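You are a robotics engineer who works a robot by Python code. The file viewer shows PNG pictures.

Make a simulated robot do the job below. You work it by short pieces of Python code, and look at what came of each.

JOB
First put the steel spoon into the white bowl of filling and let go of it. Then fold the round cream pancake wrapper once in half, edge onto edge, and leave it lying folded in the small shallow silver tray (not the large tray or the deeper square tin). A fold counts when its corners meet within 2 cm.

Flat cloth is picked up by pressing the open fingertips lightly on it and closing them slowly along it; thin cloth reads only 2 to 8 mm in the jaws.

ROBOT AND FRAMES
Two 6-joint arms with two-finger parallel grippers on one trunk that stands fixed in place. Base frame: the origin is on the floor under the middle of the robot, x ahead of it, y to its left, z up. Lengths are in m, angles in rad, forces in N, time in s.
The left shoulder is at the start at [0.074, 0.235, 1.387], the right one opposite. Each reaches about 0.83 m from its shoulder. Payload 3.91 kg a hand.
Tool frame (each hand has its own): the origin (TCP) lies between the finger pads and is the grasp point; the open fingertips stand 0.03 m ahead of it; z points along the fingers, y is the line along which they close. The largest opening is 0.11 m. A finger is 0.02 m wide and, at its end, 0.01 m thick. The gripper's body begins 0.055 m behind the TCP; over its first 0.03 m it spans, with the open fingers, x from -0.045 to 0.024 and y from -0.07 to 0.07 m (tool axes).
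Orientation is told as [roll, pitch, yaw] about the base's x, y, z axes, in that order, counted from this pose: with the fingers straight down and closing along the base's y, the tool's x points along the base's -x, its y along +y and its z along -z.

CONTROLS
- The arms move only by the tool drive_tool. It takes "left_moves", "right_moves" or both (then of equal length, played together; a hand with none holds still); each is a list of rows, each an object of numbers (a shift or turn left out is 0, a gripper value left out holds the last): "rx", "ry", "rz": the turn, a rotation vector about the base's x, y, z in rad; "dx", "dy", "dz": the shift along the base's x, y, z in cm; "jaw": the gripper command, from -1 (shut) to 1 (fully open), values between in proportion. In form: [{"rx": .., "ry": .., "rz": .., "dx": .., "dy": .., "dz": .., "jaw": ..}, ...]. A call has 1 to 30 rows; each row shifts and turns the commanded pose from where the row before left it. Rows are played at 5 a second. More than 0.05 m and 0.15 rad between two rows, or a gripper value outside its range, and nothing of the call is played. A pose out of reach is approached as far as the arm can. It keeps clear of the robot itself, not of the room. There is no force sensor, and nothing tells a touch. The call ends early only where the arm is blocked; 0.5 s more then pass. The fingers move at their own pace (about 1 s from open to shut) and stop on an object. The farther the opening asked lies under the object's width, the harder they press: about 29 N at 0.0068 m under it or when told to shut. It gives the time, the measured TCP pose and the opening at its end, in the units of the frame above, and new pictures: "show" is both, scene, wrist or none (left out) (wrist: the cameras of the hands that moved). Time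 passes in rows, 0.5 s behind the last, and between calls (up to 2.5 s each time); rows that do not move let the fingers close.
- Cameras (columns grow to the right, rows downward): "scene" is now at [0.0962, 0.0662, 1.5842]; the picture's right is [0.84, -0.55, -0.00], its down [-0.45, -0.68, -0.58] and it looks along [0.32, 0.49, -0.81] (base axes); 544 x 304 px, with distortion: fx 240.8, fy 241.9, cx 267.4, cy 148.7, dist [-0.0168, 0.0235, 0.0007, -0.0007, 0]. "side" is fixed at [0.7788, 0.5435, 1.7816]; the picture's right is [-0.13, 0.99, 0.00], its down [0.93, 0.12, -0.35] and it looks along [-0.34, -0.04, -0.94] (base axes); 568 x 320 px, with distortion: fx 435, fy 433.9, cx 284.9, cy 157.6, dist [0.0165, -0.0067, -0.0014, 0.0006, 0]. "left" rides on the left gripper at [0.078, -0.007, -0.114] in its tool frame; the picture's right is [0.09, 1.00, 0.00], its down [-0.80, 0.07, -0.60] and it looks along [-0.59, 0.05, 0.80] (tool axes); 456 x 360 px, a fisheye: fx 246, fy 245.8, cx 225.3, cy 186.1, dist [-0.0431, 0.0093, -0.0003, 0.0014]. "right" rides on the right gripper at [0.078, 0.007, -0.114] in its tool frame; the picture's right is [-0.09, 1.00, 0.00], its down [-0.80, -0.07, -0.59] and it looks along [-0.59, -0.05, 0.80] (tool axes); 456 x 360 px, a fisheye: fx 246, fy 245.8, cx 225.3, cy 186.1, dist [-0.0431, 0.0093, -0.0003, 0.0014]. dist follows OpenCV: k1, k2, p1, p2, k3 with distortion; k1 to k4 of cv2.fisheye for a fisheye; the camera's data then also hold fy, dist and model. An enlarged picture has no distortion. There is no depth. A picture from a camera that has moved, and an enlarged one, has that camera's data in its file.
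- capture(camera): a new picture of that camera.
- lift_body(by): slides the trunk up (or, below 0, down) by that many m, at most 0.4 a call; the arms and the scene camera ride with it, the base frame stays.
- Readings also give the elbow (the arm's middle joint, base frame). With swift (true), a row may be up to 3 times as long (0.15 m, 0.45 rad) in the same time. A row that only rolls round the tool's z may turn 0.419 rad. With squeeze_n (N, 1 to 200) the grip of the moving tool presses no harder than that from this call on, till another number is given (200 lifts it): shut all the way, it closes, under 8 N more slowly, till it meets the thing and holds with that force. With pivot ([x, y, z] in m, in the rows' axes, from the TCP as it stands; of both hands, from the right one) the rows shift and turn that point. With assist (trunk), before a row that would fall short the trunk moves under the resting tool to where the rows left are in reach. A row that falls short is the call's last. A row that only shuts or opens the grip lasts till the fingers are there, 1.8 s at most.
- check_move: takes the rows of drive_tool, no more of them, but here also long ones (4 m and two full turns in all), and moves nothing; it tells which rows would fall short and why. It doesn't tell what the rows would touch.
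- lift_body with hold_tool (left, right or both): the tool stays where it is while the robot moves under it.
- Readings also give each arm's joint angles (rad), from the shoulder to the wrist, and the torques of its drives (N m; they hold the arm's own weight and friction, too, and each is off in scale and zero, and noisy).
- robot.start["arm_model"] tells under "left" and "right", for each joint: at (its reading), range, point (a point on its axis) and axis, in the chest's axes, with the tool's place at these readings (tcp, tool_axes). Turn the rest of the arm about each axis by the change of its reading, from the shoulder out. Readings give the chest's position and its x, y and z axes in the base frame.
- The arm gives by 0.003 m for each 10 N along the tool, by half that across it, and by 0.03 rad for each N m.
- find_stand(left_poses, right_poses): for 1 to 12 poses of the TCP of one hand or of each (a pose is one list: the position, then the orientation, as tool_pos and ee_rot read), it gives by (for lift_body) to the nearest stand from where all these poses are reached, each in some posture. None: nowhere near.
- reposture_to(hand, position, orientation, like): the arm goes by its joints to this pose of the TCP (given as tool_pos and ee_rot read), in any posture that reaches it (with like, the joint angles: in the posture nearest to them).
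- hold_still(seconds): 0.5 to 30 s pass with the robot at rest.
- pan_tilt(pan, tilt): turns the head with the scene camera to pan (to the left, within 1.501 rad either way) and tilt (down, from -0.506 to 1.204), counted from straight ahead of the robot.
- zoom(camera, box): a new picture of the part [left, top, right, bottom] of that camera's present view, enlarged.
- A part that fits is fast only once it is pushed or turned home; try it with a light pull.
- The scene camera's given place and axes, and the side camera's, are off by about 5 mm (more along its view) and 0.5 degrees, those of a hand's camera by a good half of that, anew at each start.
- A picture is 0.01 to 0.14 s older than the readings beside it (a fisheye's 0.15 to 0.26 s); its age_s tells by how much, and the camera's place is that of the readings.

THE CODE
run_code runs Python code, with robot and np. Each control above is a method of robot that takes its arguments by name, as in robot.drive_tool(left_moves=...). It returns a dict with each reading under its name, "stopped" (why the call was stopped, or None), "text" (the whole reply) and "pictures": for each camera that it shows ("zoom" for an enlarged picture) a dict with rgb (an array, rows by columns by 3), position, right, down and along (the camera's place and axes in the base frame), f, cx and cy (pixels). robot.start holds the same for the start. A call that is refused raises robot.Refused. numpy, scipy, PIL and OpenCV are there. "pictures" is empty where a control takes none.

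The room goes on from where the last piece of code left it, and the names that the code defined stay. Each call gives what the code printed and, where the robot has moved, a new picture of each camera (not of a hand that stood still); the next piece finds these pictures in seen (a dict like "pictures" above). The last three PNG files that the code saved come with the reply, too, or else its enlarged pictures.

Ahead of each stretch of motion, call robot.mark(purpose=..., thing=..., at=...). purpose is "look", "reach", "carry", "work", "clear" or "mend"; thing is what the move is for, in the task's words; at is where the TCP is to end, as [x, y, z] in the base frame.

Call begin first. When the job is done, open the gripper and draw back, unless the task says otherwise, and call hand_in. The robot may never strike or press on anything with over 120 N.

Request:
begin()

```text
The code runs in /workdir/runs/start0.
clock: 0.0
left_tool_pos: [0.2632, 0.3823, 1.0031]
left_ee_rot: [-0.001, 0.003, 0.0]
left_gripper_width: 0.1102
left_joint angles: [-0.351, 0.82, 0.0, 2.293, 0.787, -1.738, 0.431]
left_joint torques: [1.37, 8.83, -0.21, 3.93, -0.03, 0.02, 0.0]
left_elbow: [-0.0068, 0.4888, 1.1589]
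right_tool_pos: [0.6243, 0.0176, 1.1502]
right_ee_rot: [0.001, 0.002, 0.001]
right_gripper_width: 0.11
right_joint angles: [1.091, -0.251, 0.0, 0.991, 0.002, -2.023, 0.442]
right_joint torques: [24.99, -0.66, 1.23, 5.02, 0.09, 0.13, 0.11]
right_elbow: [0.3779, -0.0993, 1.2328]
trunk travel left (down, up): [-0.881, 0.059]
chest position: [0.0048, 0.0032, 1.3858]
chest axes: [[1.0, 0.0004, -0.0033], [-0.0004, 1.0, -0.0022], [0.0033, 0.0022, 1.0]]
head pan, tilt: [0.991, 0.946]
at 0 s; pictures: scene, right, left, side
```

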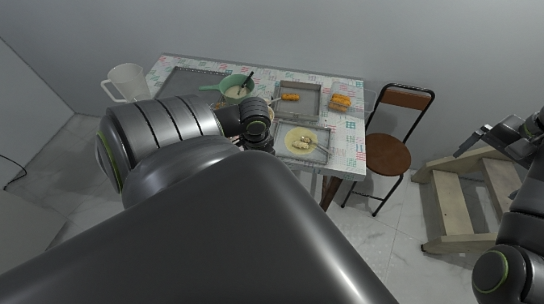

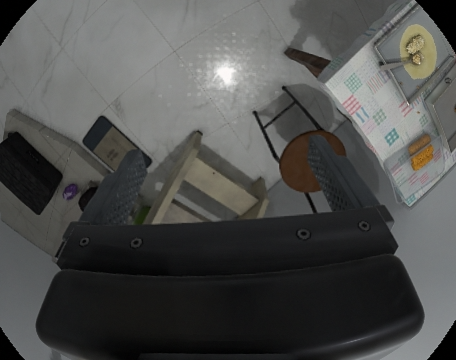

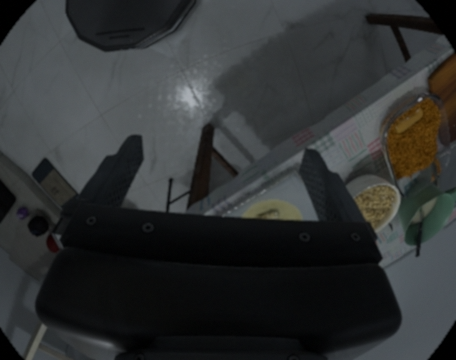

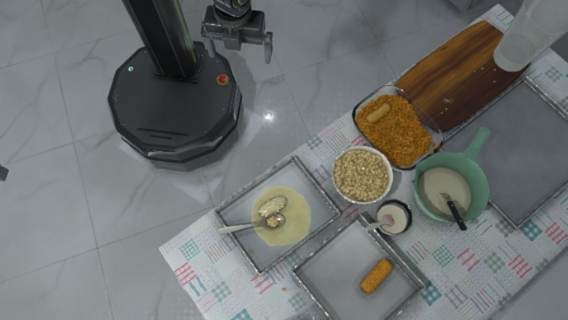

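```python
from PIL import Image
import json
def sv(p,name):
    Image.fromarray(p['rgb']).save(name)
print(robot.start.keys())
print(robot.start['arm_model'])
for k,p in robot.start['pictures'].items():
    print(k,{a:b for a,b in p.items() if a!='rgb'})
z1=robot.zoom(camera='side',box=[200,140,360,290])
print(z1['text'], z1['pictures'].keys())
z1=z1['pictures']['zoom']; print(z1['rgb'].shape, {a:b for a,b in z1.items() if a!='rgb'})
z2=robot.zoom(camera='scene',box=[250,105,350,180])['pictures']['zoom']
z3=robot.zoom(camera='side',box=[310,120,430,240])['pictures']['zoom']
```

```text
dict_keys(['stopped', 'text', 'clock', 'left_tool_pos', 'left_ee_rot', 'left_gripper_width', 'left_joint angles', 'left_joint torques', 'left_elbow', 'right_tool_pos', 'right_ee_rot', 'right_gripper_width', 'right_joint angles', 'right_joint torques', 'right_elbow', 'trunk travel left (down, up)', 'chest position', 'chest axes', 'head pan, tilt', 'pictures', 'arm_model'])
{'left': {'at': [-0.35046, 0.82118, 0.0, 2.29389, 0.78784, -1.7387, 0.43145], 'range': [[-1.15192, 2.96706], [-0.40143, 2.56563], [0.0, 0.0], [0.03491, 2.51327], [-2.86234, 2.86234], [-2.00713, 2.00713], [-3.00197, 3.00197]], 'point': [[0.0754, 0.162, 0.0008], [0.0695, 0.2317, 0.0019], [0.0394, 0.3074, -0.0643], [-0.0121, 0.4857, -0.2256], [0.0791, 0.4593, -0.2235], [0.2556, 0.3779, -0.1899], [0.2559, 0.3781, -0.2449]], 'axis': [[0.0008, -0.9684, -0.2495], [0.9403, 0.0857, -0.3293], [0.0, 0.0, 0.0], [-0.1833, -0.688, -0.7022], [-0.8948, 0.4126, -0.1707], [-0.4179, -0.9085, -0.0053], [-0.0056, -0.0033, 1.0]], 'slides': [False, False, False, False, False, False, False], 'tcp': [0.2566, 0.3786, -0.3799], 'tool_axes': [[-1.0, -0.0003, -0.0056], [-0.0003, 1.0, 0.0033], [0.0056, 0.0033, -1.0]]}, 'right': {'at': [1.09031, -0.25133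, 0.0, 0.9917, 0.00244, -2.02249, 0.44209], 'range': [[-1.15192, 2.96706], [-0.40143, 2.56563], [0.0, 0.0], [0.03491, 2.51327], [-2.86234, 2.86234], [-2.00713, 2.00713], [-3.00197, 3.00197]], 'point': [[0.0754, -0.168, 0.0001], [0.0908, -0.2357, 0.009], [0.1726, -0.1973, -0.0444], [0.3727, -0.1031, -0.1517], [0.456, -0.0638, -0.1285], [0.6159, 0.0116, -0.0412], [0.6162, 0.0118, -0.0962]], 'axis': [[-0.0008, -0.9694, 0.2453], [-0.4593, -0.2175, -0.8612], [0.0, 0.0, 0.0], [0.4262, -0.9046, 0.0012], [0.811, 0.3827, 0.4426], [0.4272, -0.9042, -0.001], [0.0057, 0.0038, -1.0]], 'slides': [False, False, False, False, False, False, False], 'tcp': [0.617, 0.0123, -0.2312], 'tool_axes': [[-1.0, 0.0008, -0.0057], [0.0008, 1.0, 0.0038], [0.0057, 0.0038, -1.0]]}}
scene {'position': array([0.0962, 0.0662, 1.5842]), 'right': array([ 0.8366, -0.5478, -0.0016]), 'down': array([-0.4463, -0.6799, -0.5818]), 'along': array([ 0.3177,  0.4875, -0.8133]), 'f': 240.8, 'cx': 267.4, 'cy': 148.7, 'fy': 241.9, 'dist': array([-0.0168,  0.0235,  0.0007, -0.0007,  0.    ]), 'model': 'radial', 'age_s': 0.046}
right {'position': array([0.5457, 0.0248, 1.2627]), 'right': array([ 0.0885,  0.9961, -0.0019]), 'down': array([ 0.8021, -0.0702,  0.5932]), 'along': array([ 0.5907, -0.054 , -0.8051]), 'f': 246.0, 'cx': 225.3, 'cy': 186.1, 'fy': 245.8, 'dist': array([-0.0431,  0.0093, -0.0003,  0.0014]), 'model': 'fisheye', 'age_s': 0.254}
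left {'position': array([0.1845, 0.3773, 1.1167]), 'right': array([-8.920e-02,  9.961e-01, -8.000e-04]), 'down': array([0.8018, 0.0723, 0.5932]), 'along': array([ 0.5909,  0.0523, -0.805 ]), 'f': 246.0, 'cx': 225.3, 'cy': 186.1, 'fy': 245.8, 'dist': array([-0.0431,  0.0093, -0.0003,  0.0014]), 'model': 'fisheye', 'age_s': 0.181}
side {'position': array([0.7788, 0.5435, 1.7816]), 'right': array([-0.1285,  0.9917,  0.    ]), 'down': array([ 0.9306,  0.1206, -0.3455]), 'along': array([-0.3427, -0.0444, -0.9384]), 'f': 435.0, 'cx': 284.9, 'cy': 157.6, 'fy': 433.9, 'dist': array([ 0.0165, -0.0067, -0.0014,  0.0006,  0.    ]), 'model': 'radial', 'age_s': 0.038}
2.12 times; it has an f, cx and cy of its own dict_keys(['zoom'])
(319, 568, 3) {'position': array([0.7788, 0.5435, 1.7816]), 'right': array([-0.1285,  0.9917,  0.    ]), 'down': array([ 0.9306,  0.1206, -0.3455]), 'along': array([-0.3427, -0.0444, -0.9384]), 'f': 923.3, 'cx': 294.3, 'cy': 37.3, 'age_s': 0.038}
at 0 s; pictures: 002_zoom.png, 003_zoom.png, 004_zoom.png
```

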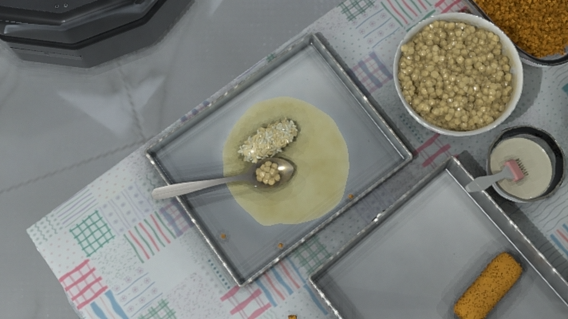

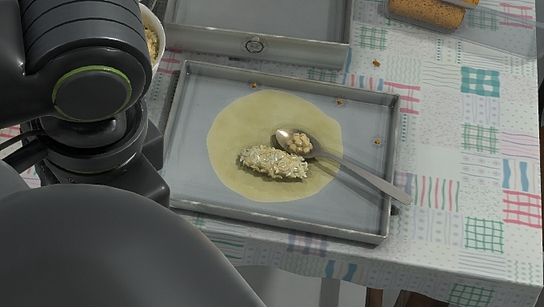

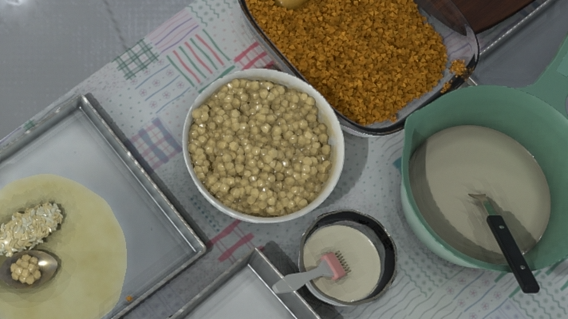

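```python
import cv2
def ray(p,u,v):
    if 'dist' in p and p.get('model')=='fisheye':
        K=np.array([[p['f'],0,p['cx']],[0,p['fy'],p['cy']],[0,0,1.]])
        x,y=cv2.fisheye.undistortPoints(np.array([[[u,v]]],float),K,np.array(p['dist'],float))[0,0]
    elif 'dist' in p:
        K=np.array([[p['f'],0,p['cx']],[0,p['fy'],p['cy']],[0,0,1.]])
        x,y=cv2.undistortPoints(np.array([[[u,v]]],float),K,np.array(p['dist'],float))[0,0]
    else:
        x,y=(u-p['cx'])/p['f'],(v-p['cy'])/p['f']
    d=x*np.array(p['right'])+y*np.array(p['down'])+np.array(p['along'])
    return np.array(p['position'],float),d/np.linalg.norm(d)
def onz(p,u,v,z):
    o,d=ray(p,u,v); return o+d*(z-o[2])/d[2]
def tri(*obs):
    A=np.zeros((3,3));b=np.zeros(3);R=[]
    for p,u,v in obs:
        o,d=ray(p,u,v);M=np.eye(3)-np.outer(d,d);A+=M;b+=M@o;R.append((o,M))
    X=np.linalg.solve(A,b)
    return X,[float(np.round(np.linalg.norm(M@(X-o)),4)) for o,M in R]
def proj(p,X):
    X=np.atleast_2d(np.array(X,float))-p['position']
    c=np.stack([X@p['right'],X@p['down'],X@p['along']],1)
    if 'dist' in p:
        K=np.array([[p['f'],0,p['cx']],[0,p['fy'],p['cy']],[0,0,1.]])
        if p['model']=='fisheye':
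            return cv2.fisheye.projectPoints(c[None],np.zeros(3),np.zeros(3),K,np.array(p['dist'],float))[0].reshape(-1,2)
        return cv2.projectPoints(c,np.zeros(3),np.zeros(3),K,np.array(p['dist'],float))[0].reshape(-1,2)
    return np.stack([p['cx']+p['f']*c[:,0]/c[:,2],p['cy']+p['f']*c[:,1]/c[:,2]],1)
def up(p,name,s=2,pts=None,crop=None):
    im=p['rgb']
    x0=y0=0
    if crop: x0,y0,x1,y1=crop; im=im[y0:y1,x0:x1]
    im=cv2.resize(im,None,fx=s,fy=s,interpolation=cv2.INTER_CUBIC)
    if pts is not None:
        for u,v in pts: cv2.circle(im,(int(round((u-x0+.5)*s-.5)),int(round((v-y0+.5)*s-.5))),2,(255,0,0),-1)
    Image.fromarray(im).save(name)
np.set_printoptions(precision=4,suppress=True)
za=robot.zoom(camera='side',box=[210,180,320,250])['pictures']['zoom']
zb=robot.zoom(camera='scene',box=[268,118,342,166])['pictures']['zoom']
up(za,'a.png');up(zb,'b.png');up(z1,'c.png')
```

```text
at 0 s; pictures: a.png, b.png, c.png
```

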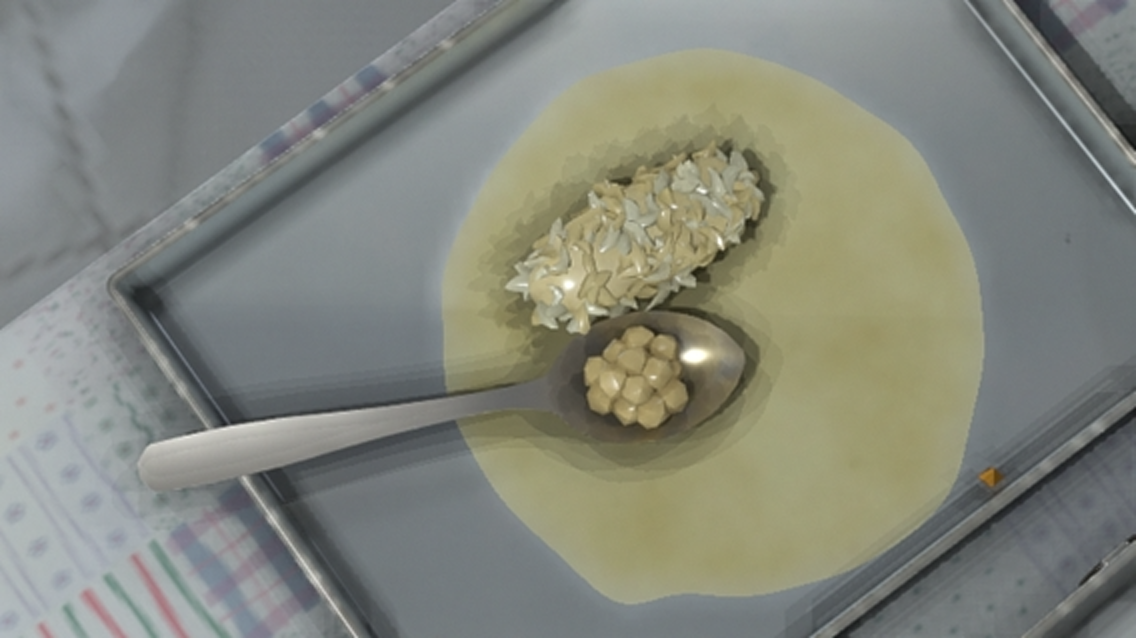

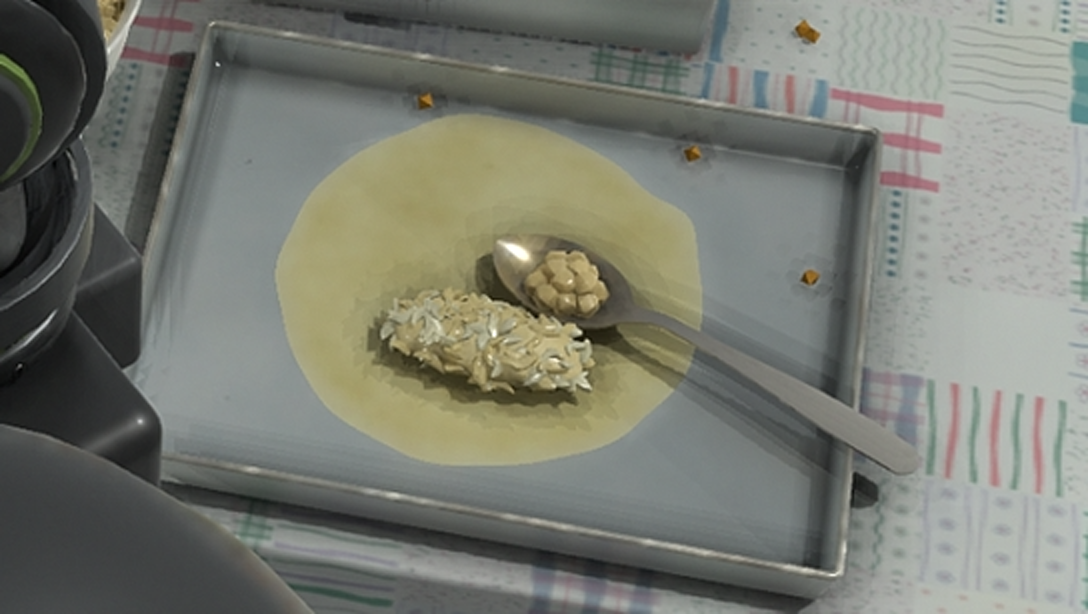

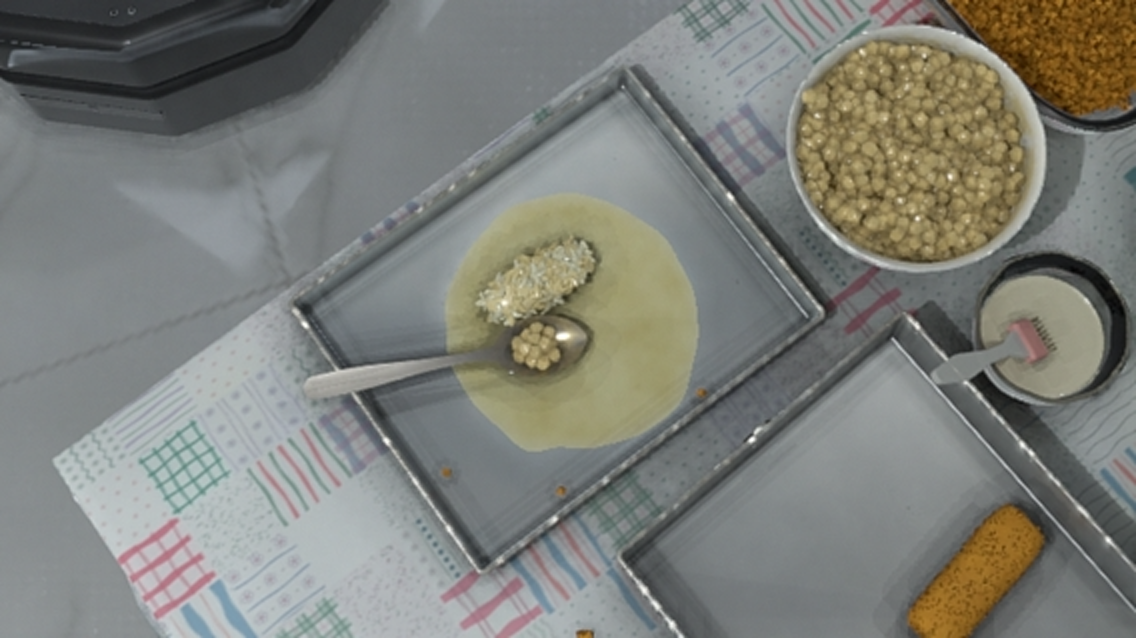

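```python
def P(p,u,v,s=2): return (p,(u+.5)/s-.5,(v+.5)/s-.5)
T={
'crumb1':(P(za,990,476),P(zb,426,101)),
'crumb2':(P(z1,561,491),P(zb,693,154)),
'crumb3':(P(z1,447,472),P(zb,810,277)),
'cornerNR':(P(za,112,284),P(zb,838,576)),
'cornerFR':(P(z1,483,571),P(zb,877,131)),
'cornerFL':(P(z1,826,316),P(zb,211,25)),
'handle end':(P(za,139,467),P(zb,918,465)),
'spoon tip':(P(za,745,364),P(zb,495,246)),
'neck':(P(za,520,396),P(zb,660,320)),
'wrapcorner':(P(za,625,603),P(zb,692,216)),
'fill R':(P(za,507,287),P(zb,590,389)),
'beans':(P(za,635,375),P(zb,566,280)),
}
for k,v in T.items(): print(k,*tri(*v))
```

```text
crumb1 [0.5855 0.5823 0.7775] [0.0025, 0.0025]
crumb2 [0.6475 0.5137 0.7769] [0.0027, 0.0027]
crumb3 [0.6455 0.4517 0.7772] [0.0027, 0.0027]
cornerNR [0.5678 0.3542 0.7895] [0.0025, 0.0025]
cornerFR [0.6954 0.4794 0.792 ] [0.0025, 0.0025]
cornerFL [0.5374 0.6445 0.7882] [0.0018, 0.0018]
handle end [0.6137 0.3701 0.7929] [0.0025, 0.0025]
spoon tip [0.5651 0.5172 0.7798] [0.003, 0.003]
neck [0.584  0.4604 0.7896] [0.0008, 0.0008]
wrapcorner [0.6295 0.4941 0.7765] [0.0017, 0.0017]
fill R [0.5536 0.4538 0.7815] [0.0027, 0.0027]
beans [0.5727 0.4901 0.7854] [0.0031, 0.0031]
at 0 s; pictures: none, as the robot has not moved
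```

```python
zr=robot.zoom(camera='right',box=[365,5,455,105])['pictures']['zoom']
zl=robot.zoom(camera='left',box=[225,150,425,260])['pictures']['zoom']
zc=robot.zoom(camera='side',box=[320,135,410,215])['pictures']['zoom']
up(zr,'a.png');up(zl,'b.png');up(zc,'c.png')
```

```text
at 0 s; pictures: a.png, b.png, c.png
```

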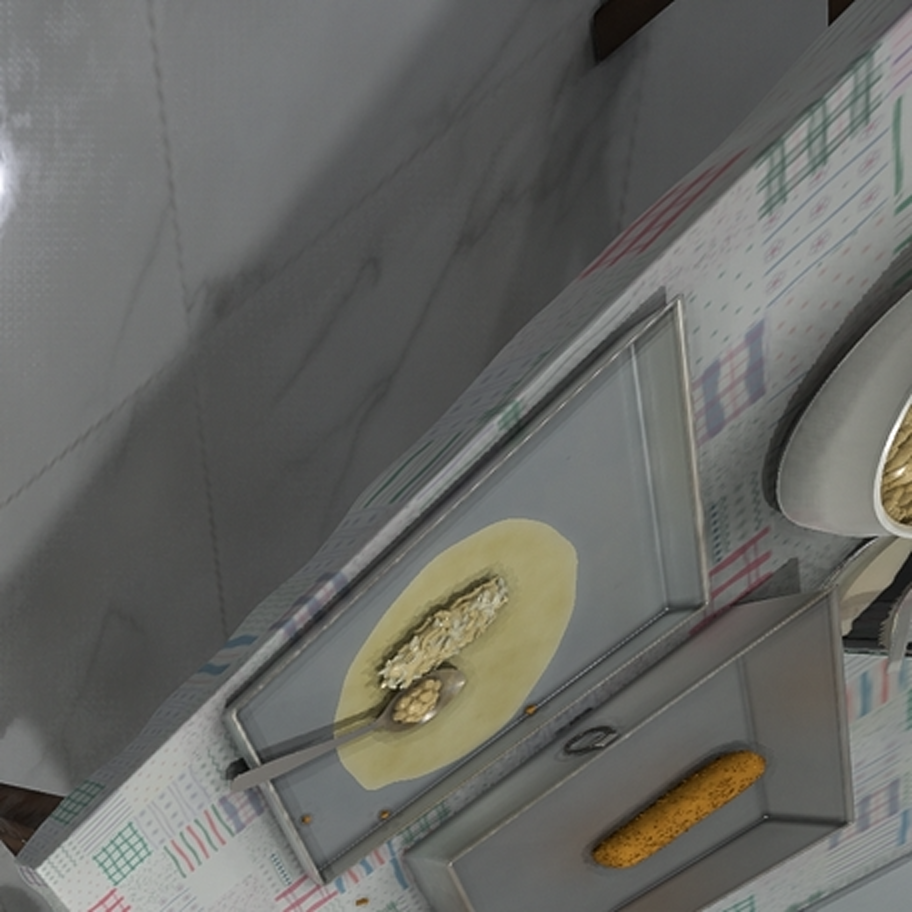

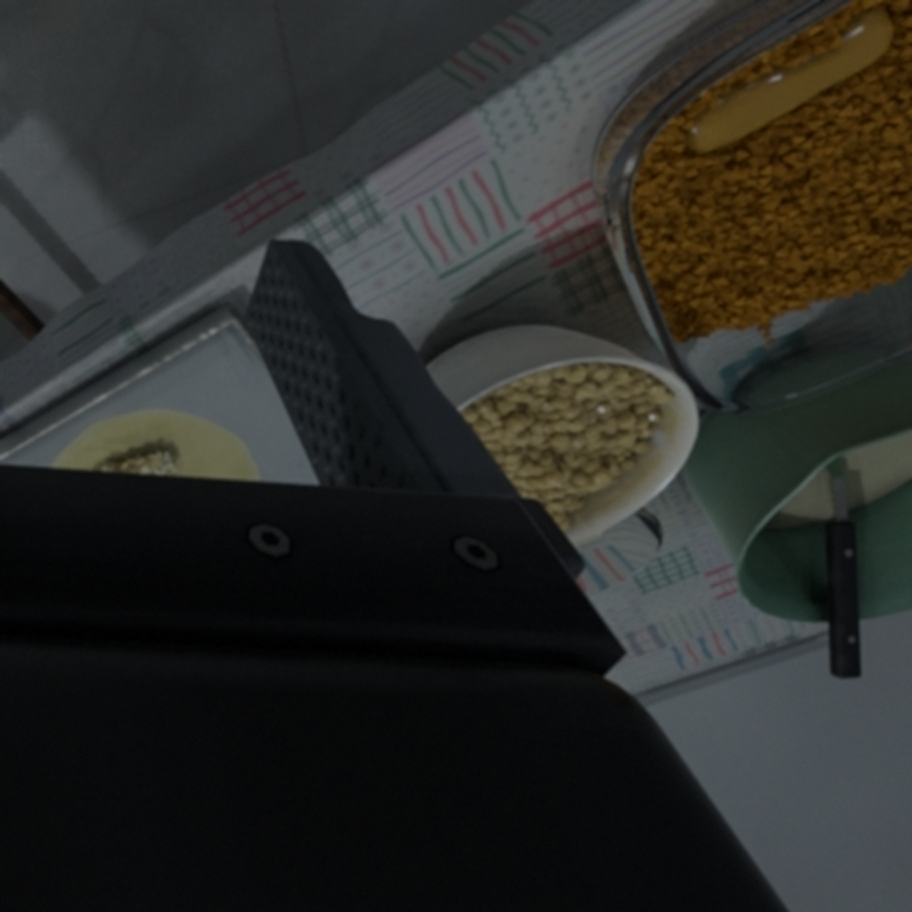

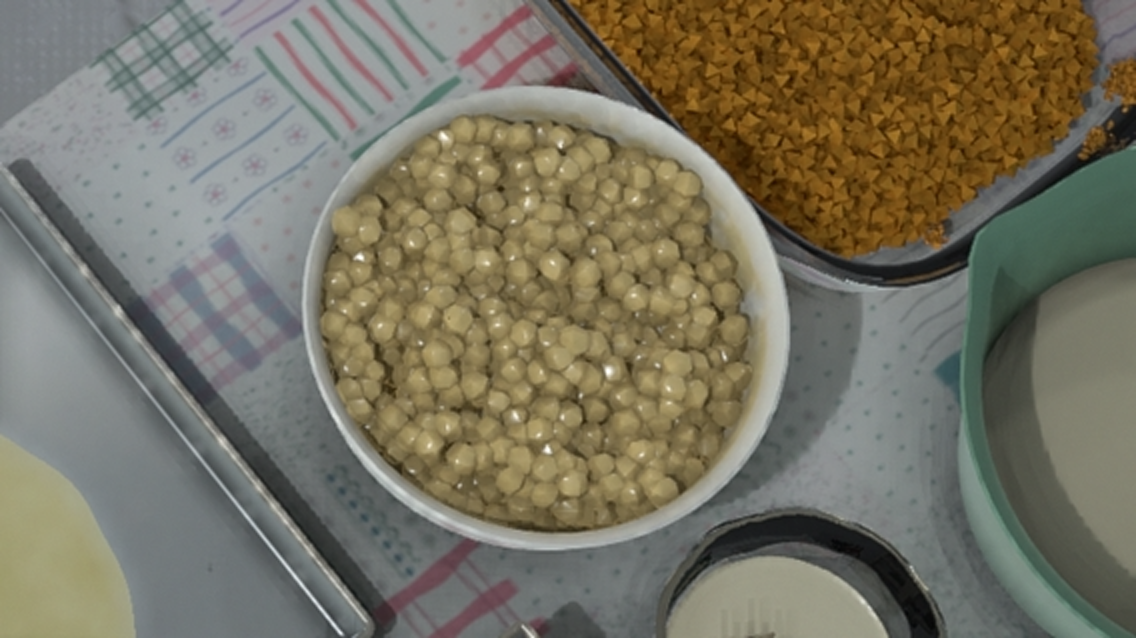

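```python
ex={'crumb1':P(zr,531,711),'crumb2':P(zr,385,816),'crumb3':P(zr,306,820),'cornerNR':P(zr,226,712),'cornerFR':P(zr,322,882),'cornerFL':P(zr,706,607),'handle end':P(zr,233,786),'spoon tip':P(zr,464,675),'wrapcorner':P(zr,368,789),'neck':P(zr,369,729)}
for k,v in ex.items(): print(k,*tri(*T[k],v), tri(T[k][0],v)[0], tri(T[k][1],v)[0])
print('cornerNL',tri(P(z1,622,68),P(zr,680,297),P(zl,230,315)))
# bowl rim
from scipy.optimize import least_squares
obs=[P(zc,*q) for q in [(302,310),(545,86),(790,320),(550,550),(360,160),(722,166),(710,492),(372,470)]]+[P(zl,*q) for q in [(590,357),(680,378),(699,425),(672,478),(620,521),(500,383)]]
def res(x):
    return [np.linalg.norm(onz(*o,x[2])[:2]-x[:2])-x[3] for o in obs]
r=least_squares(res,[.45,.72,.85,.08]);print(r.x,r.fun)
# wrapper outline
def outline(p,z):
    hsv=cv2.cvtColor(p['rgb'],cv2.COLOR_RGB2HSV)
    m=((hsv[...,0]>18)&(hsv[...,0]<40)&(hsv[...,1]>45)).astype(np.uint8)
    m=cv2.morphologyEx(m,cv2.MORPH_OPEN,np.ones((3,3)))
    c=max(cv2.findContours(m,cv2.RETR_EXTERNAL,cv2.CHAIN_APPROX_NONE)[0],key=cv2.contourArea)
    h=cv2.convexHull(c)[:,0]
    return np.array([onz(p,u,v,z) for u,v in h])
for p in (za,zb,zr):
    o=outline(p,.776)
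    r=least_squares(lambda x:np.linalg.norm(o[:,:2]-x[:2],axis=1)-x[2],[.57,.5,.07]);print(r.x,np.abs(r.fun).max())
for q in [(507,287),(760,185),(580,330),(720,145),(595,195),(690,280)]: print(q,onz(*P(za,*q),.785))
for q in [(139,467),(165,463),(250,449),(330,431),(400,415),(480,402),(540,394),(745,364),(640,312),(645,440),(160,440),(165,487),(400,403),(400,427)]: print(q,onz(*P(za,*q),.79))
```

```text
crumb1 [0.5841 0.5819 0.7683] [0.0017, 0.0077, 0.0072] [0.5822 0.5813 0.76  ] [0.5842 0.5841 0.7667]
crumb2 [0.6468 0.5128 0.7679] [0.002, 0.0076, 0.0069] [0.6454 0.5115 0.76  ] [0.6474 0.5158 0.7652]
crumb3 [0.6445 0.45   0.7677] [0.0019, 0.0082, 0.0077] [0.643  0.4483 0.7587] [0.6447 0.4521 0.7658]
cornerNR [0.5657 0.3505 0.779 ] [0.0014, 0.0101, 0.0102] [0.5624 0.348  0.7657] [0.5643 0.3497 0.7811]
cornerFR [0.6943 0.4779 0.7803] [0.0021, 0.0096, 0.0095] [0.6927 0.4766 0.7691] [0.694  0.4793 0.7794]
cornerFL [0.5354 0.6445 0.7798] [0.0013, 0.0072, 0.0072] [0.5327 0.6451 0.7712] [0.5347 0.6446 0.7802]
handle end [0.6123 0.3676 0.7846] [0.0018, 0.0078, 0.0077] [0.6104 0.3655 0.7754] [0.6113 0.368  0.7849]
spoon tip [0.5614 0.5157 0.7714] [0.0038, 0.0088, 0.01] [0.5584 0.5153 0.7604] [0.5581 0.5128 0.7763]
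wrapcorner [0.6278 0.4926 0.7656] [0.0012, 0.0091, 0.0093] [0.6253 0.4921 0.7539] [0.6267 0.4919 0.7669]
neck [0.5832 0.4587 0.7794] [0.0008, 0.0079, 0.0078] [0.5806 0.458  0.7692] [0.584  0.4593 0.7783]
cornerNL (array([0.3988, 0.5166, 0.7687]), [0.0039, 0.003, 0.0026])
[0.444  0.6818 0.8193 0.0715] [ 0.0005 -0.0011 -0.001   0.0007 -0.0009 -0.0011 -0.0016  0.0008  0.0008
  0.0017  0.0018  0.0005 -0.0002 -0.0008]
[0.557  0.5056 0.0703] 0.003206829895608776
[0.5538 0.5097 0.0711] 0.00282364585734704
[0.5486 0.4877 0.0688] 0.002799414571205
(507, 287) [0.5561 0.4519 0.785 ]
(760, 185) [0.521  0.5128 0.785 ]
(580, 330) [0.5648 0.4721 0.785 ]
(720, 145) [0.5118 0.5012 0.785 ]
(595, 195) [0.5292 0.4709 0.785 ]
(690, 280) [0.5482 0.4982 0.785 ]
(139, 467) [0.6147 0.3675 0.79  ]
(165, 463) [0.6128 0.3738 0.79  ]
(250, 449) [0.6066 0.3944 0.79  ]
(330, 431) [0.5995 0.4136 0.79  ]
(400, 415) [0.5932 0.4305 0.79  ]
(480, 402) [0.5874 0.45   0.79  ]
(540, 394) [0.5834 0.4648 0.79  ]
(745, 364) [0.5691 0.5152 0.79  ]
(640, 312) [0.5593 0.4869 0.79  ]
(645, 440) [0.5916 0.4927 0.79  ]
(160, 440) [0.6073 0.3716 0.79  ]
(165, 487) [0.6188 0.3749 0.79  ]
(400, 403) [0.5902 0.43   0.79  ]
(400, 427) [0.5962 0.431  0.79  ]
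at 0 s; pictures: none, as the robot has not moved
```

```python
def topview(p,z,c,half=0.12,n=900,ang=0.):
    g=(np.arange(n)-n/2)/(n/2)*half
    U,V=np.meshgrid(g,g)
    ex=np.array([np.cos(ang),np.sin(ang)]);ey=np.array([-ex[1],ex[0]])
    # picture up = ex, picture left = ey
    X=np.stack([c[0]-V*ex[0]-U*ey[0],c[1]-V*ex[1]-U*ey[1],np.full_like(U,z)],-1).reshape(-1,3)
    uv=proj(p,X).reshape(n,n,2).astype(np.float32)
    return cv2.remap(p['rgb'],uv[...,0],uv[...,1],cv2.INTER_CUBIC)
zw=robot.zoom(camera='side',box=[236,180,326,252])['pictures']['zoom']
Image.fromarray(topview(zw,.772,[.556,.506],half=.1,ang=np.radians(44))).save('a.png')
Image.fromarray(topview(zb,.772,[.556,.512],half=.1,ang=np.radians(44))).save('b.png')
zg=robot.zoom(camera='side',box=[190,0,290,75])['pictures']['zoom']
up(zg,'c.png')
print(robot.find_stand(left_poses=[[.60,.41,.80,0,0,0.2],[.45,.68,.88,0,0,0.2],[.60,.55,.80,0,0,0.7],[.5,.45,.80,0,0,0.7]]))
```

```text
{'stopped': None, 'text': 'by: None', 'by': None, 'pictures': {}}
at 0 s; pictures: scene, side, a.png, b.png, c.png
```

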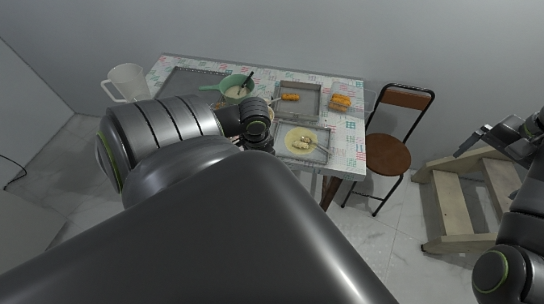

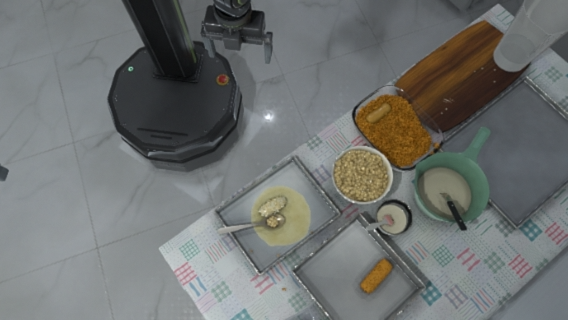

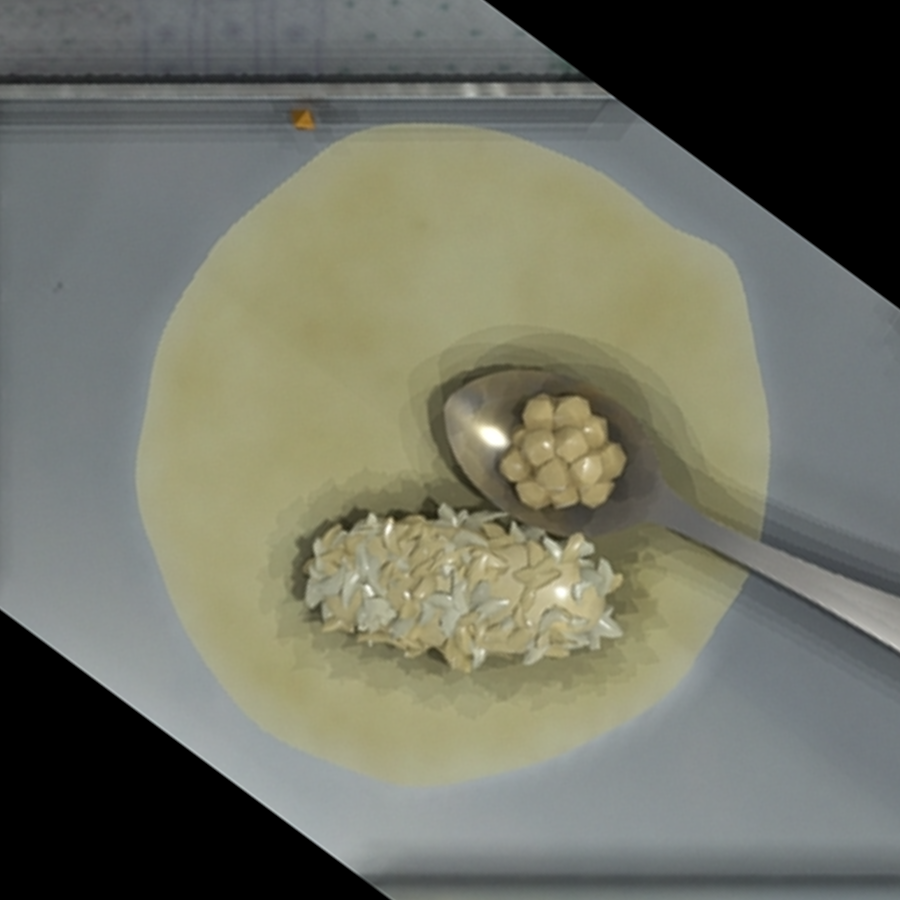

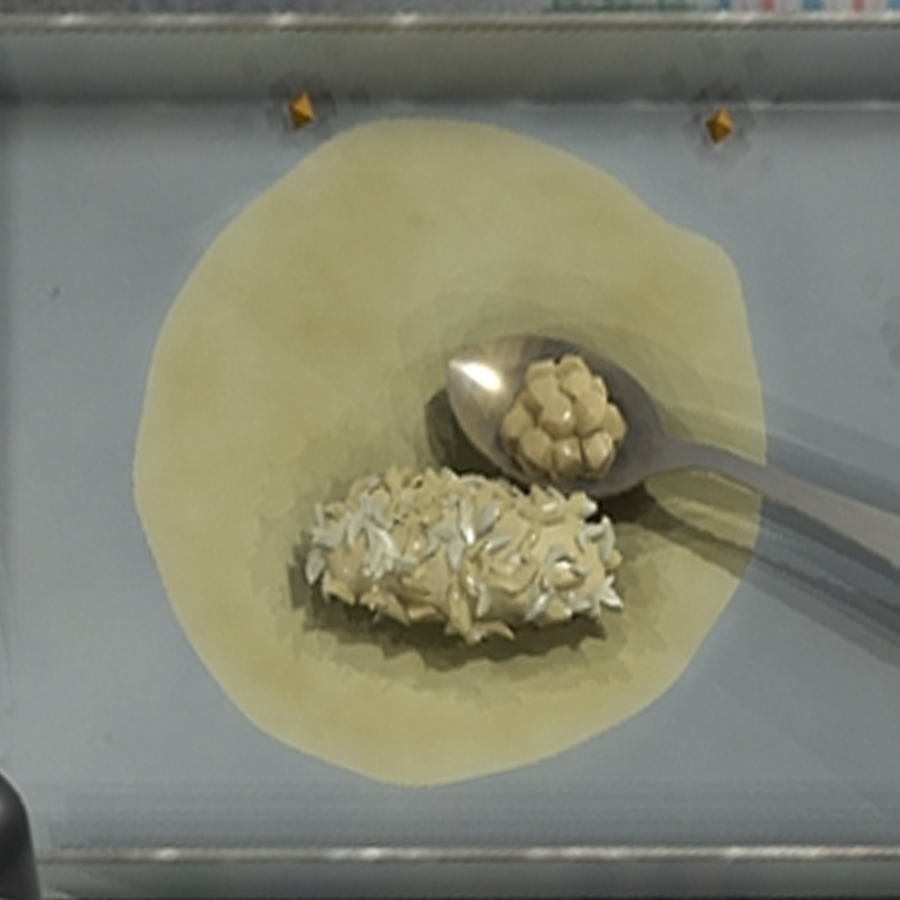

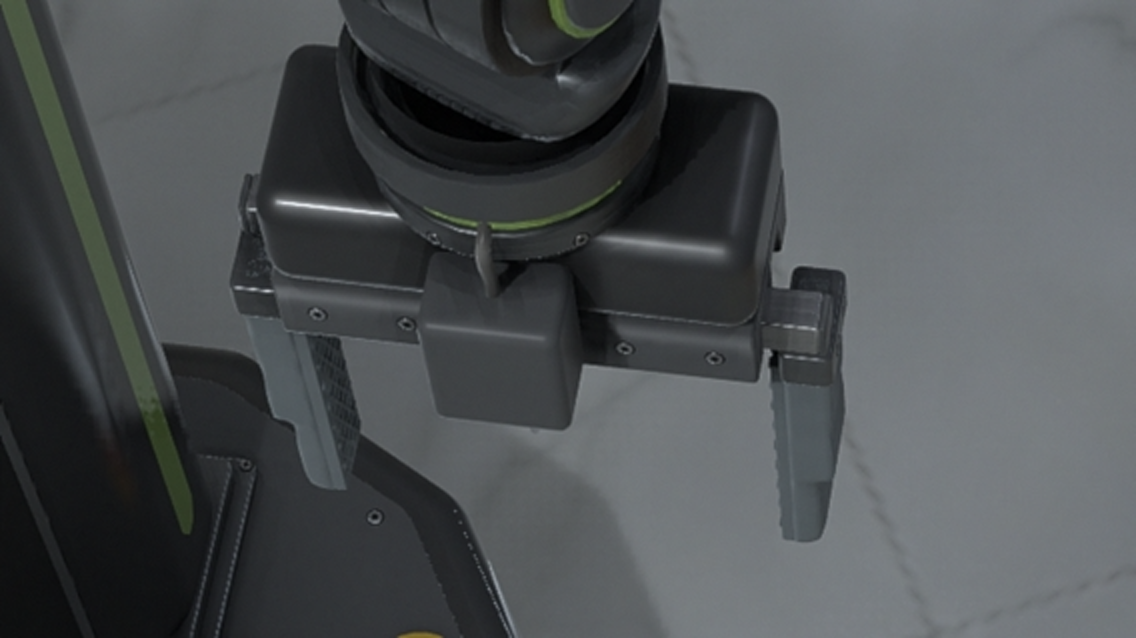

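```python
from scipy.spatial.transform import Rotation as Rot
M=robot.start['arm_model']['left']
chest0=np.array(robot.start['chest position']);CA=np.array(robot.start['chest axes']).T
R0=np.diag([-1.,1,-1])
def Rof(rpy): return Rot.from_euler('xyz',rpy).as_matrix()@R0
def rpyof(R): return Rot.from_matrix(R@R0.T).as_euler('xyz')
def fk(q,by=0.,M=M,pts=False):
    R=np.eye(3);t=np.zeros(3);PP=[]
    for i in range(7):
        a=np.array(M['axis'][i]);p=np.array(M['point'][i])
        PP.append(CA@(R@p+t)+chest0+[0,0,by])
        if np.linalg.norm(a)<.5: continue
        Ri=Rot.from_rotvec(a/np.linalg.norm(a)*(q[i]-M['at'][i])).as_matrix()
        t=R@(p-Ri@p)+t;R=R@Ri
    X=CA@(R@np.array(M['tcp'])+t)+chest0+[0,0,by]
    RR=CA@R@np.array(M['tool_axes']).T
    return (X,RR,np.array(PP)) if pts else (X,RR)
idx=[0,1,3,4,5,6]
def ik(X,R,by,q0=None,M=M):
    q0=np.array(M['at'] if q0 is None else q0,float)
    lo=np.array(M['range'])[idx,0];hi=np.array(M['range'])[idx,1]
    def f(x):
        q=np.zeros(7);q[idx]=x;a,b=fk(q,by,M)
        return np.r_[(a-X),0.2*Rot.from_matrix(b@R.T).as_rotvec()]
    r=least_squares(f,np.clip(q0[idx],lo+1e-3,hi-1e-3),bounds=(lo,hi))
    q=np.zeros(7);q[idx]=r.x
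    return q,np.linalg.norm(r.fun)
print(fk(M['at']))
for by in (-.1,-.15,-.2,-.25,-.3):
    print(by)
    for p in [[.60,.41,.80,0,0,0.2],[.45,.68,.88,0,0,0.2],[.60,.55,.80,0,0,0.7],[.5,.45,.80,0,0,0.7]]:
        q,e=ik(np.array(p[:3]),Rof(p[3:]),by);print('  ',p,q,round(e,4),fk(q,by,pts=True)[2][3])
for p in [[.60,.41,.80,0,0,0.2],[.45,.68,.88,0,0,0.2],[.60,.55,.80,0,0,0.7],[.5,.45,.80,0,0,0.7]]:
    print(robot.find_stand(left_poses=[p])['text'])
```

```text
(array([0.26  , 0.3811, 1.0042]), array([[-1.    , -0.0007,  0.0023],
       [-0.0007,  1.    ,  0.0011],
       [-0.0023,  0.0011, -1.    ]]))
-0.1
   [0.6, 0.41, 0.8, 0, 0, 0.2] [ 0.6747  0.4142  0.      0.6896  0.3817 -1.4105  0.0256] 0.0 [0.3223 0.3534 1.0546]
   [0.45, 0.68, 0.88, 0, 0, 0.2] [ 0.4322  0.9552  0.      0.715   0.8696 -1.4518 -0.37  ] 0.0 [0.2171 0.5125 1.1173]
   [0.6, 0.55, 0.8, 0, 0, 0.7] [ 0.8711  0.5994  0.      0.1231  0.5072 -1.0843  0.1802] 0.0215 [0.3578 0.3985 1.1312]
   [0.5, 0.45, 0.8, 0, 0, 0.7] [ 0.3289  0.5371  0.      1.1922  0.52   -1.5624  0.5892] 0.0 [0.213  0.4081 1.0098]
-0.15
   [0.6, 0.41, 0.8, 0, 0, 0.2] [ 0.6453  0.45    0.      0.9047  0.4074 -1.5905  0.0776] 0.0 [0.3128 0.3666 1.0026]
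   [0.45, 0.68, 0.88, 0, 0, 0.2] [ 0.4015  1.0319  0.      0.8663  0.9339 -1.5623 -0.2933] 0.0 [0.2023 0.5285 1.0844]
   [0.6, 0.55, 0.8, 0, 0, 0.7] [ 0.9403  0.6356  0.      0.1231  0.4905 -1.2105  0.1756] 0.0051 [0.3678 0.4044 1.1058]
   [0.5, 0.45, 0.8, 0, 0, 0.7] [ 0.329   0.5941  0.      1.3391  0.5781 -1.6968  0.6513] 0.0 [0.2111 0.425  0.9702]
-0.2
   [0.6, 0.41, 0.8, 0, 0, 0.2] [ 0.651   0.4881  0.      1.0514  0.4425 -1.7385  0.1202] 0.0 [0.3126 0.3784 0.9594]
   [0.45, 0.68, 0.88, 0, 0, 0.2] [ 0.4015  1.1075  0.      0.9646  0.9961 -1.6562 -0.2388] 0.0 [0.1947 0.5416 1.0561]
   [0.6, 0.55, 0.8, 0, 0, 0.7] [ 0.8314  0.6799  0.      0.4937  0.5226 -1.4781  0.2835] 0.0 [0.3414 0.4247 1.0341]
   [0.5, 0.45, 0.8, 0, 0, 0.7] [ 0.3488  0.6561  0.      1.4541  0.6498 -1.8161  0.7146] 0.0 [0.2147 0.4421 0.935 ]
-0.25
   [0.6, 0.41, 0.8, 0, 0, 0.2] [ 0.6798  0.5277  0.      1.1562  0.4834 -1.8681  0.1586] 0.0 [0.3181 0.389  0.922 ]
   [0.45, 0.68, 0.88, 0, 0, 0.2] [ 0.4272  1.1786  0.      1.0254  1.0496 -1.7436 -0.2018] 0.0 [0.1922 0.5516 1.03  ]
   [0.6, 0.55, 0.8, 0, 0, 0.7] [ 0.8081  0.7253  0.      0.6858  0.5557 -1.6415  0.3438] 0.0 [0.3314 0.4388 0.9865]
   [0.5, 0.45, 0.8, 0, 0, 0.7] [ 0.3859  0.7215  0.      1.5422  0.733  -1.9229  0.7792] 0.0 [0.2225 0.4586 0.9039]
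-0.3
   [0.6, 0.41, 0.8, 0, 0, 0.2] [ 0.7268  0.5671  0.      1.2288  0.5273 -1.9842  0.1937] 0.0 [0.3275 0.3982 0.8893]
   [0.45, 0.68, 0.88, 0, 0, 0.2] [ 0.4797  1.24    0.      1.0547  1.085  -1.832  -0.1822] 0.0 [0.1944 0.5582 1.0041]
   [0.6, 0.55, 0.8, 0, 0, 0.7] [ 0.8284  0.7681  0.      0.7945  0.5824 -1.7686  0.3801] 0.0 [0.3304 0.4491 0.9494]
   [0.5, 0.45, 0.8, 0, 0, 0.7] [ 0.4337  0.7923  0.      1.6085  0.832  -2.0071  0.8453] 0.002 [0.2315 0.4751 0.8767]
by: -0.3
by: -0.3
by: None
by: -0.2
at 0 s; pictures: scene, side
```

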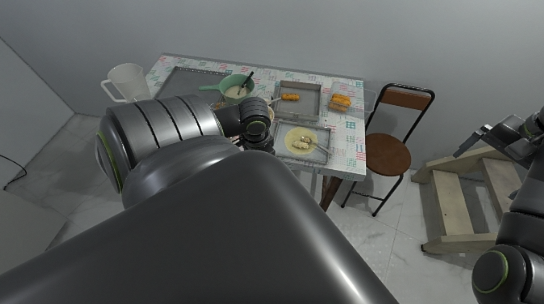

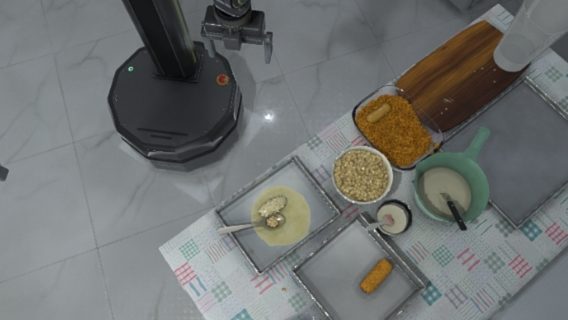

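```python
S0=robot.start
print('chair back',tri((S0['pictures']['scene'],408,88),(S0['pictures']['right'],322,215)))
print('chair seat',tri((S0['pictures']['scene'],388,155),(S0['pictures']['right'],313,162)))
print('stool top',onz(S0['pictures']['scene'],505,185,.5),onz(S0['pictures']['right'],200,205,.5))
ang=np.radians(43);F=np.array([np.cos(ang),np.sin(ang),0]);Lf=np.array([-F[1],F[0],0])
def Rt(yaw,tilt=0.,axis=None):
    R=Rof([0,0,np.radians(yaw)])
    if tilt: R=Rot.from_rotvec(-np.radians(tilt)*(Lf if axis is None else axis)).as_matrix()@R
    return R
print(Rt(133,40)[:,2])
for by in (-.18,-.22,-.25):
    print(by)
    for X,R in [(S0['left_tool_pos'],Rt(0)),([.598,.42,.90],Rt(107)),([.598,.42,.805],Rt(107)),([.52,.55,.93],Rt(100)),([.445,.64,.87],Rt(95)),([.60,.55,.80],Rt(133)),([.60,.55,.88],Rt(133)),([.55,.5,.87],Rt(133,20)),([.49,.44,.81],Rt(133,45)),([.44,.40,.87],Rt(133,45))]:
        q,e=ik(np.array(X),R,by,[.6,.6,0,1,.5,-1.6,1.5]);print('  ',X,q,round(e,4),fk(q,by,pts=True)[2][3])
```

```text
chair back (array([0.8012, 0.2373, 1.0392]), [0.0936, 0.0936])
chair seat (array([0.9979, 0.3026, 0.5474]), [0.0078, 0.0078])
stool top [ 1.3871 -0.1162  0.5   ] [ 1.1924 -0.1385  0.5   ]
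[ 0.4701  0.4384 -0.766 ]
-0.18
   [0.2632, 0.3823, 1.0031] [-0.2789  1.873   0.      2.5133  1.533  -1.2062  0.9203] 0.013 [0.0995 0.5707 1.3048]
   [0.598, 0.42, 0.9] [ 0.7017  0.5716  0.      1.1941  0.5243 -1.9306  1.835 ] 0.0 [0.3209 0.401  1.0041]
   [0.598, 0.42, 0.805] [ 0.644   0.4947  0.      1.0022  0.4452 -1.6887  1.7616] 0.0 [0.3104 0.3808 0.9788]
   [0.52, 0.55, 0.93] [ 0.5276  0.9195  0.      1.2627  0.8496 -1.8884  1.6241] 0.0 [0.2442 0.5014 1.042 ]
   [0.445, 0.64, 0.87] [ 0.2915  1.0651  0.      1.1405  1.0098 -1.6335  1.3551] 0.0 [0.1731 0.5374 1.0525]
   [0.6, 0.55, 0.8] [ 0.8706  0.6613  0.      0.3556  0.5061 -1.384   1.8631] 0.0 [0.3516 0.4168 1.0611]
   [0.6, 0.55, 0.88] [ 0.8094  0.7343  0.      0.7125  0.5618 -1.6689  1.9737] 0.0 [0.3306 0.4412 1.0584]
   [0.55, 0.5, 0.87] [ 0.3828  0.7143  0.      1.5022  0.4678 -1.6396  2.3233] 0.0 [0.222  0.4568 0.9719]
   [0.49, 0.44, 0.81] [ 0.0223  0.4043  0.      1.8414 -0.1697 -1.3144  2.4315] 0.0 [0.1082 0.3728 0.8847]
   [0.44, 0.4, 0.87] [-0.0419  0.3531  0.      2.1685 -0.2117 -1.5704  2.3674] 0.0 [0.0848 0.3564 0.877 ]
-0.22
   [0.2632, 0.3823, 1.0031] [-0.0776  1.8715  0.      2.5133  1.7002 -1.3603  0.9142] 0.0228 [0.0999 0.5699 1.2682]
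   [0.598, 0.42, 0.9] [ 0.7422  0.6054  0.      1.2407  0.5647 -2.0071  1.8614] 0.0025 [0.3283 0.4087 0.9793]
   [0.598, 0.42, 0.805] [ 0.6595  0.5269  0.      1.0986  0.4768 -1.7972  1.7942] 0.0 [0.3128 0.3899 0.9472]
   [0.52, 0.55, 0.93] [ 0.574   0.9637  0.      1.2946  0.8929 -1.9635  1.651 ] 0.0 [0.2499 0.5089 1.0206]
   [0.445, 0.64, 0.87] [ 0.3024  1.1316  0.      1.1986  1.0715 -1.6955  1.3946] 0.0 [0.1705 0.5479 1.0335]
   [0.6, 0.55, 0.8] [ 0.8141  0.6985  0.      0.5862  0.5368 -1.5506  1.9332] 0.0 [0.3357 0.431  1.0131]
   [0.6, 0.55, 0.88] [ 0.8282  0.7683  0.      0.7947  0.5826 -1.7686  2.0014] 0.0 [0.3303 0.4492 1.0294]
   [0.55, 0.5, 0.87] [ 0.4205  0.7669  0.      1.5594  0.5225 -1.7286  2.349 ] 0.0 [0.2296 0.4692 0.949 ]
   [0.49, 0.44, 0.81] [ 0.0516  0.4587  0.      1.9395 -0.1151 -1.4418  2.4254] 0.0 [0.1186 0.3898 0.8536]
   [0.44, 0.4, 0.87] [ 0.0203  0.4197  0.      2.2536 -0.1527 -1.7205  2.3734] 0.0 [0.1074 0.3777 0.8468]
-0.25
   [0.2632, 0.3823, 1.0031] [ 0.0763  1.8673  0.      2.5083  1.8162 -1.4728  0.9206] 0.0276 [0.1    0.5696 1.2397]
   [0.598, 0.42, 0.9] [ 0.7599  0.6426  0.      1.2718  0.6242 -2.0071  1.8833] 0.0156 [0.3293 0.4185 0.9599]
   [0.598, 0.42, 0.805] [ 0.6798  0.5513  0.      1.1555  0.5023 -1.8719  1.817 ] 0.0 [0.3166 0.3962 0.9257]
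   [0.52, 0.55, 0.93] [ 0.6095  0.9981  0.      1.3133  0.9294 -2.0071  1.6697] 0.0021 [0.2532 0.5144 1.0052]
   [0.445, 0.64, 0.87] [ 0.3191  1.1797  0.      1.2299  1.1156 -1.7405  1.4185] 0.0 [0.1701 0.5545 1.0197]
   [0.6, 0.55, 0.8] [ 0.8079  0.7255  0.      0.686   0.5559 -1.6415  1.965 ] 0.0 [0.3314 0.4389 0.9865]
   [0.6, 0.55, 0.88] [ 0.8536  0.7921  0.      0.8362  0.5943 -1.8357  2.0156] 0.0 [0.3322 0.4538 1.0101]
   [0.55, 0.5, 0.87] [ 0.4556  0.8056  0.      1.5921  0.5646 -1.7916  2.3666] 0.0 [0.2365 0.4776 0.9331]
   [0.49, 0.44, 0.81] [ 0.0821  0.5051  0.      2.0043 -0.0699 -1.5368  2.4283] 0.0 [0.1292 0.4039 0.8324]
   [0.44, 0.4, 0.87] [ 0.0778  0.4772  0.      2.3082 -0.0985 -1.8343  2.3884] 0.0 [0.1279 0.3954 0.8276]
at 0 s; pictures: none, as the robot has not moved
```

```python
from scipy.spatial.transform import Slerp
from scipy.interpolate import CubicSpline, PchipInterpolator
cmd={'X':np.array(S0['left_tool_pos']),'R':Rof(S0['left_ee_rot']),'w':.11}
def jaw(w): return float(np.clip(2*w/.11-1,-1,1))
def mkrows(poses):
    X,R=cmd['X'],cmd['R'];rows=[]
    for X1,R1,w in poses:
        d=(np.array(X1)-X)*100;r=Rot.from_matrix(R1@R.T).as_rotvec()
        row=dict(dx=float(d[0]),dy=float(d[1]),dz=float(d[2]),rx=float(r[0]),ry=float(r[1]),rz=float(r[2]))
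        if w is not None: row['jaw']=jaw(w)
        rows.append(row);X,R=np.array(X1),R1
    return rows
def path(wps,n,ease=True):
    # wps: (X,R,w) after the present commanded pose; smooth curve through them
    Xs=np.array([cmd['X']]+[np.array(a[0],float) for a in wps]);Rs=Rot.from_matrix([cmd['R']]+[a[1] for a in wps])
    ws=[cmd['w']]
    for a in wps: ws.append(ws[-1] if a[2] is None else a[2])
    seg=np.maximum(np.linalg.norm(np.diff(Xs,axis=0),axis=1),(Rs[1:]*Rs[:-1].inv()).magnitude()*.2)+1e-4
    s=np.r_[0,np.cumsum(seg)];s/=s[-1]
    t=np.arange(1,n+1)/n
    if ease: t=.5*t+.5*(3*t**2-2*t**3)
    t=np.clip(t,0,1)
    fx=PchipInterpolator(s,Xs);fr=Slerp(s,Rs)
    usew=any(a[2] is not None for a in wps)
    return [(fx(u),fr(u).as_matrix(),float(np.interp(u,s,ws)) if usew else None) for u in t]
log=[]
def play(poses,show='none',**kw):
    r=robot.drive_tool(left_moves=mkrows(poses),show=show,**kw)
    cmd['X'],cmd['R']=np.array(poses[-1][0]),poses[-1][1]
    for p in poses:
        if p[2] is not None: cmd['w']=p[2]
    log.append(r);rep(r);return r
def rep(r):
    print('stopped',r['stopped'],'t',r['clock'],'pos',r['left_tool_pos'],'cmd',cmd['X'],'rot',r['left_ee_rot'],'cmd',rpyof(cmd['R']),'w',r['left_gripper_width'])
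    print('  q',r['left_joint angles'],'tau',r['left_joint torques'],'chest',r['chest position'])
def check(poses): print(robot.check_move(left_moves=mkrows(poses))['text'])
ps=path([([.596,.425,1.08],Rt(107),.045)],17)
check(ps)
print(max(np.linalg.norm([r['rx'],r['ry'],r['rz']]) for r in mkrows(ps)))
```

```text
every row is in reach
0.13722134265881322
at 0 s; pictures: scene, side
```

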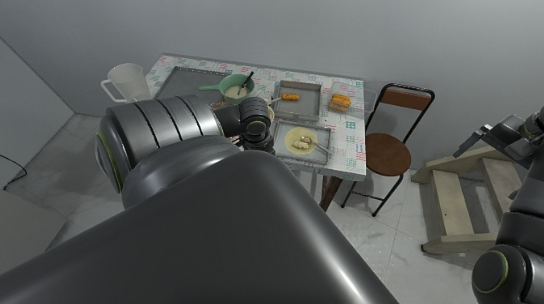

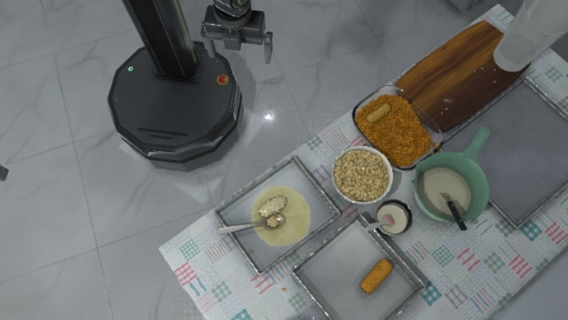

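```python
robot.mark(purpose='reach',thing='steel spoon',at=[.596,.425,1.08])
r=play(ps)
h1=robot.capture(camera='left')['pictures']['left']
h1z=robot.zoom(camera='left',box=[150,60,330,220])['pictures']['zoom']
up(h1z,'a.png')
```

```text
stopped None t 5.2 pos [0.5947, 0.4248, 1.0796] cmd [0.596 0.425 1.08 ] rot [0.004, 0.001, 1.867] cmd [0.     0.     1.8675] w 0.0453
  q [0.677, 0.588, 0.0, 1.241, 0.546, -1.95, 1.85] tau [17.16, 9.11, -0.27, 4.41, -0.07, 0.08, -0.04] chest [0.007, 0.0029, 1.3849]
at 5 s; pictures: scene, left, side, a.png
```

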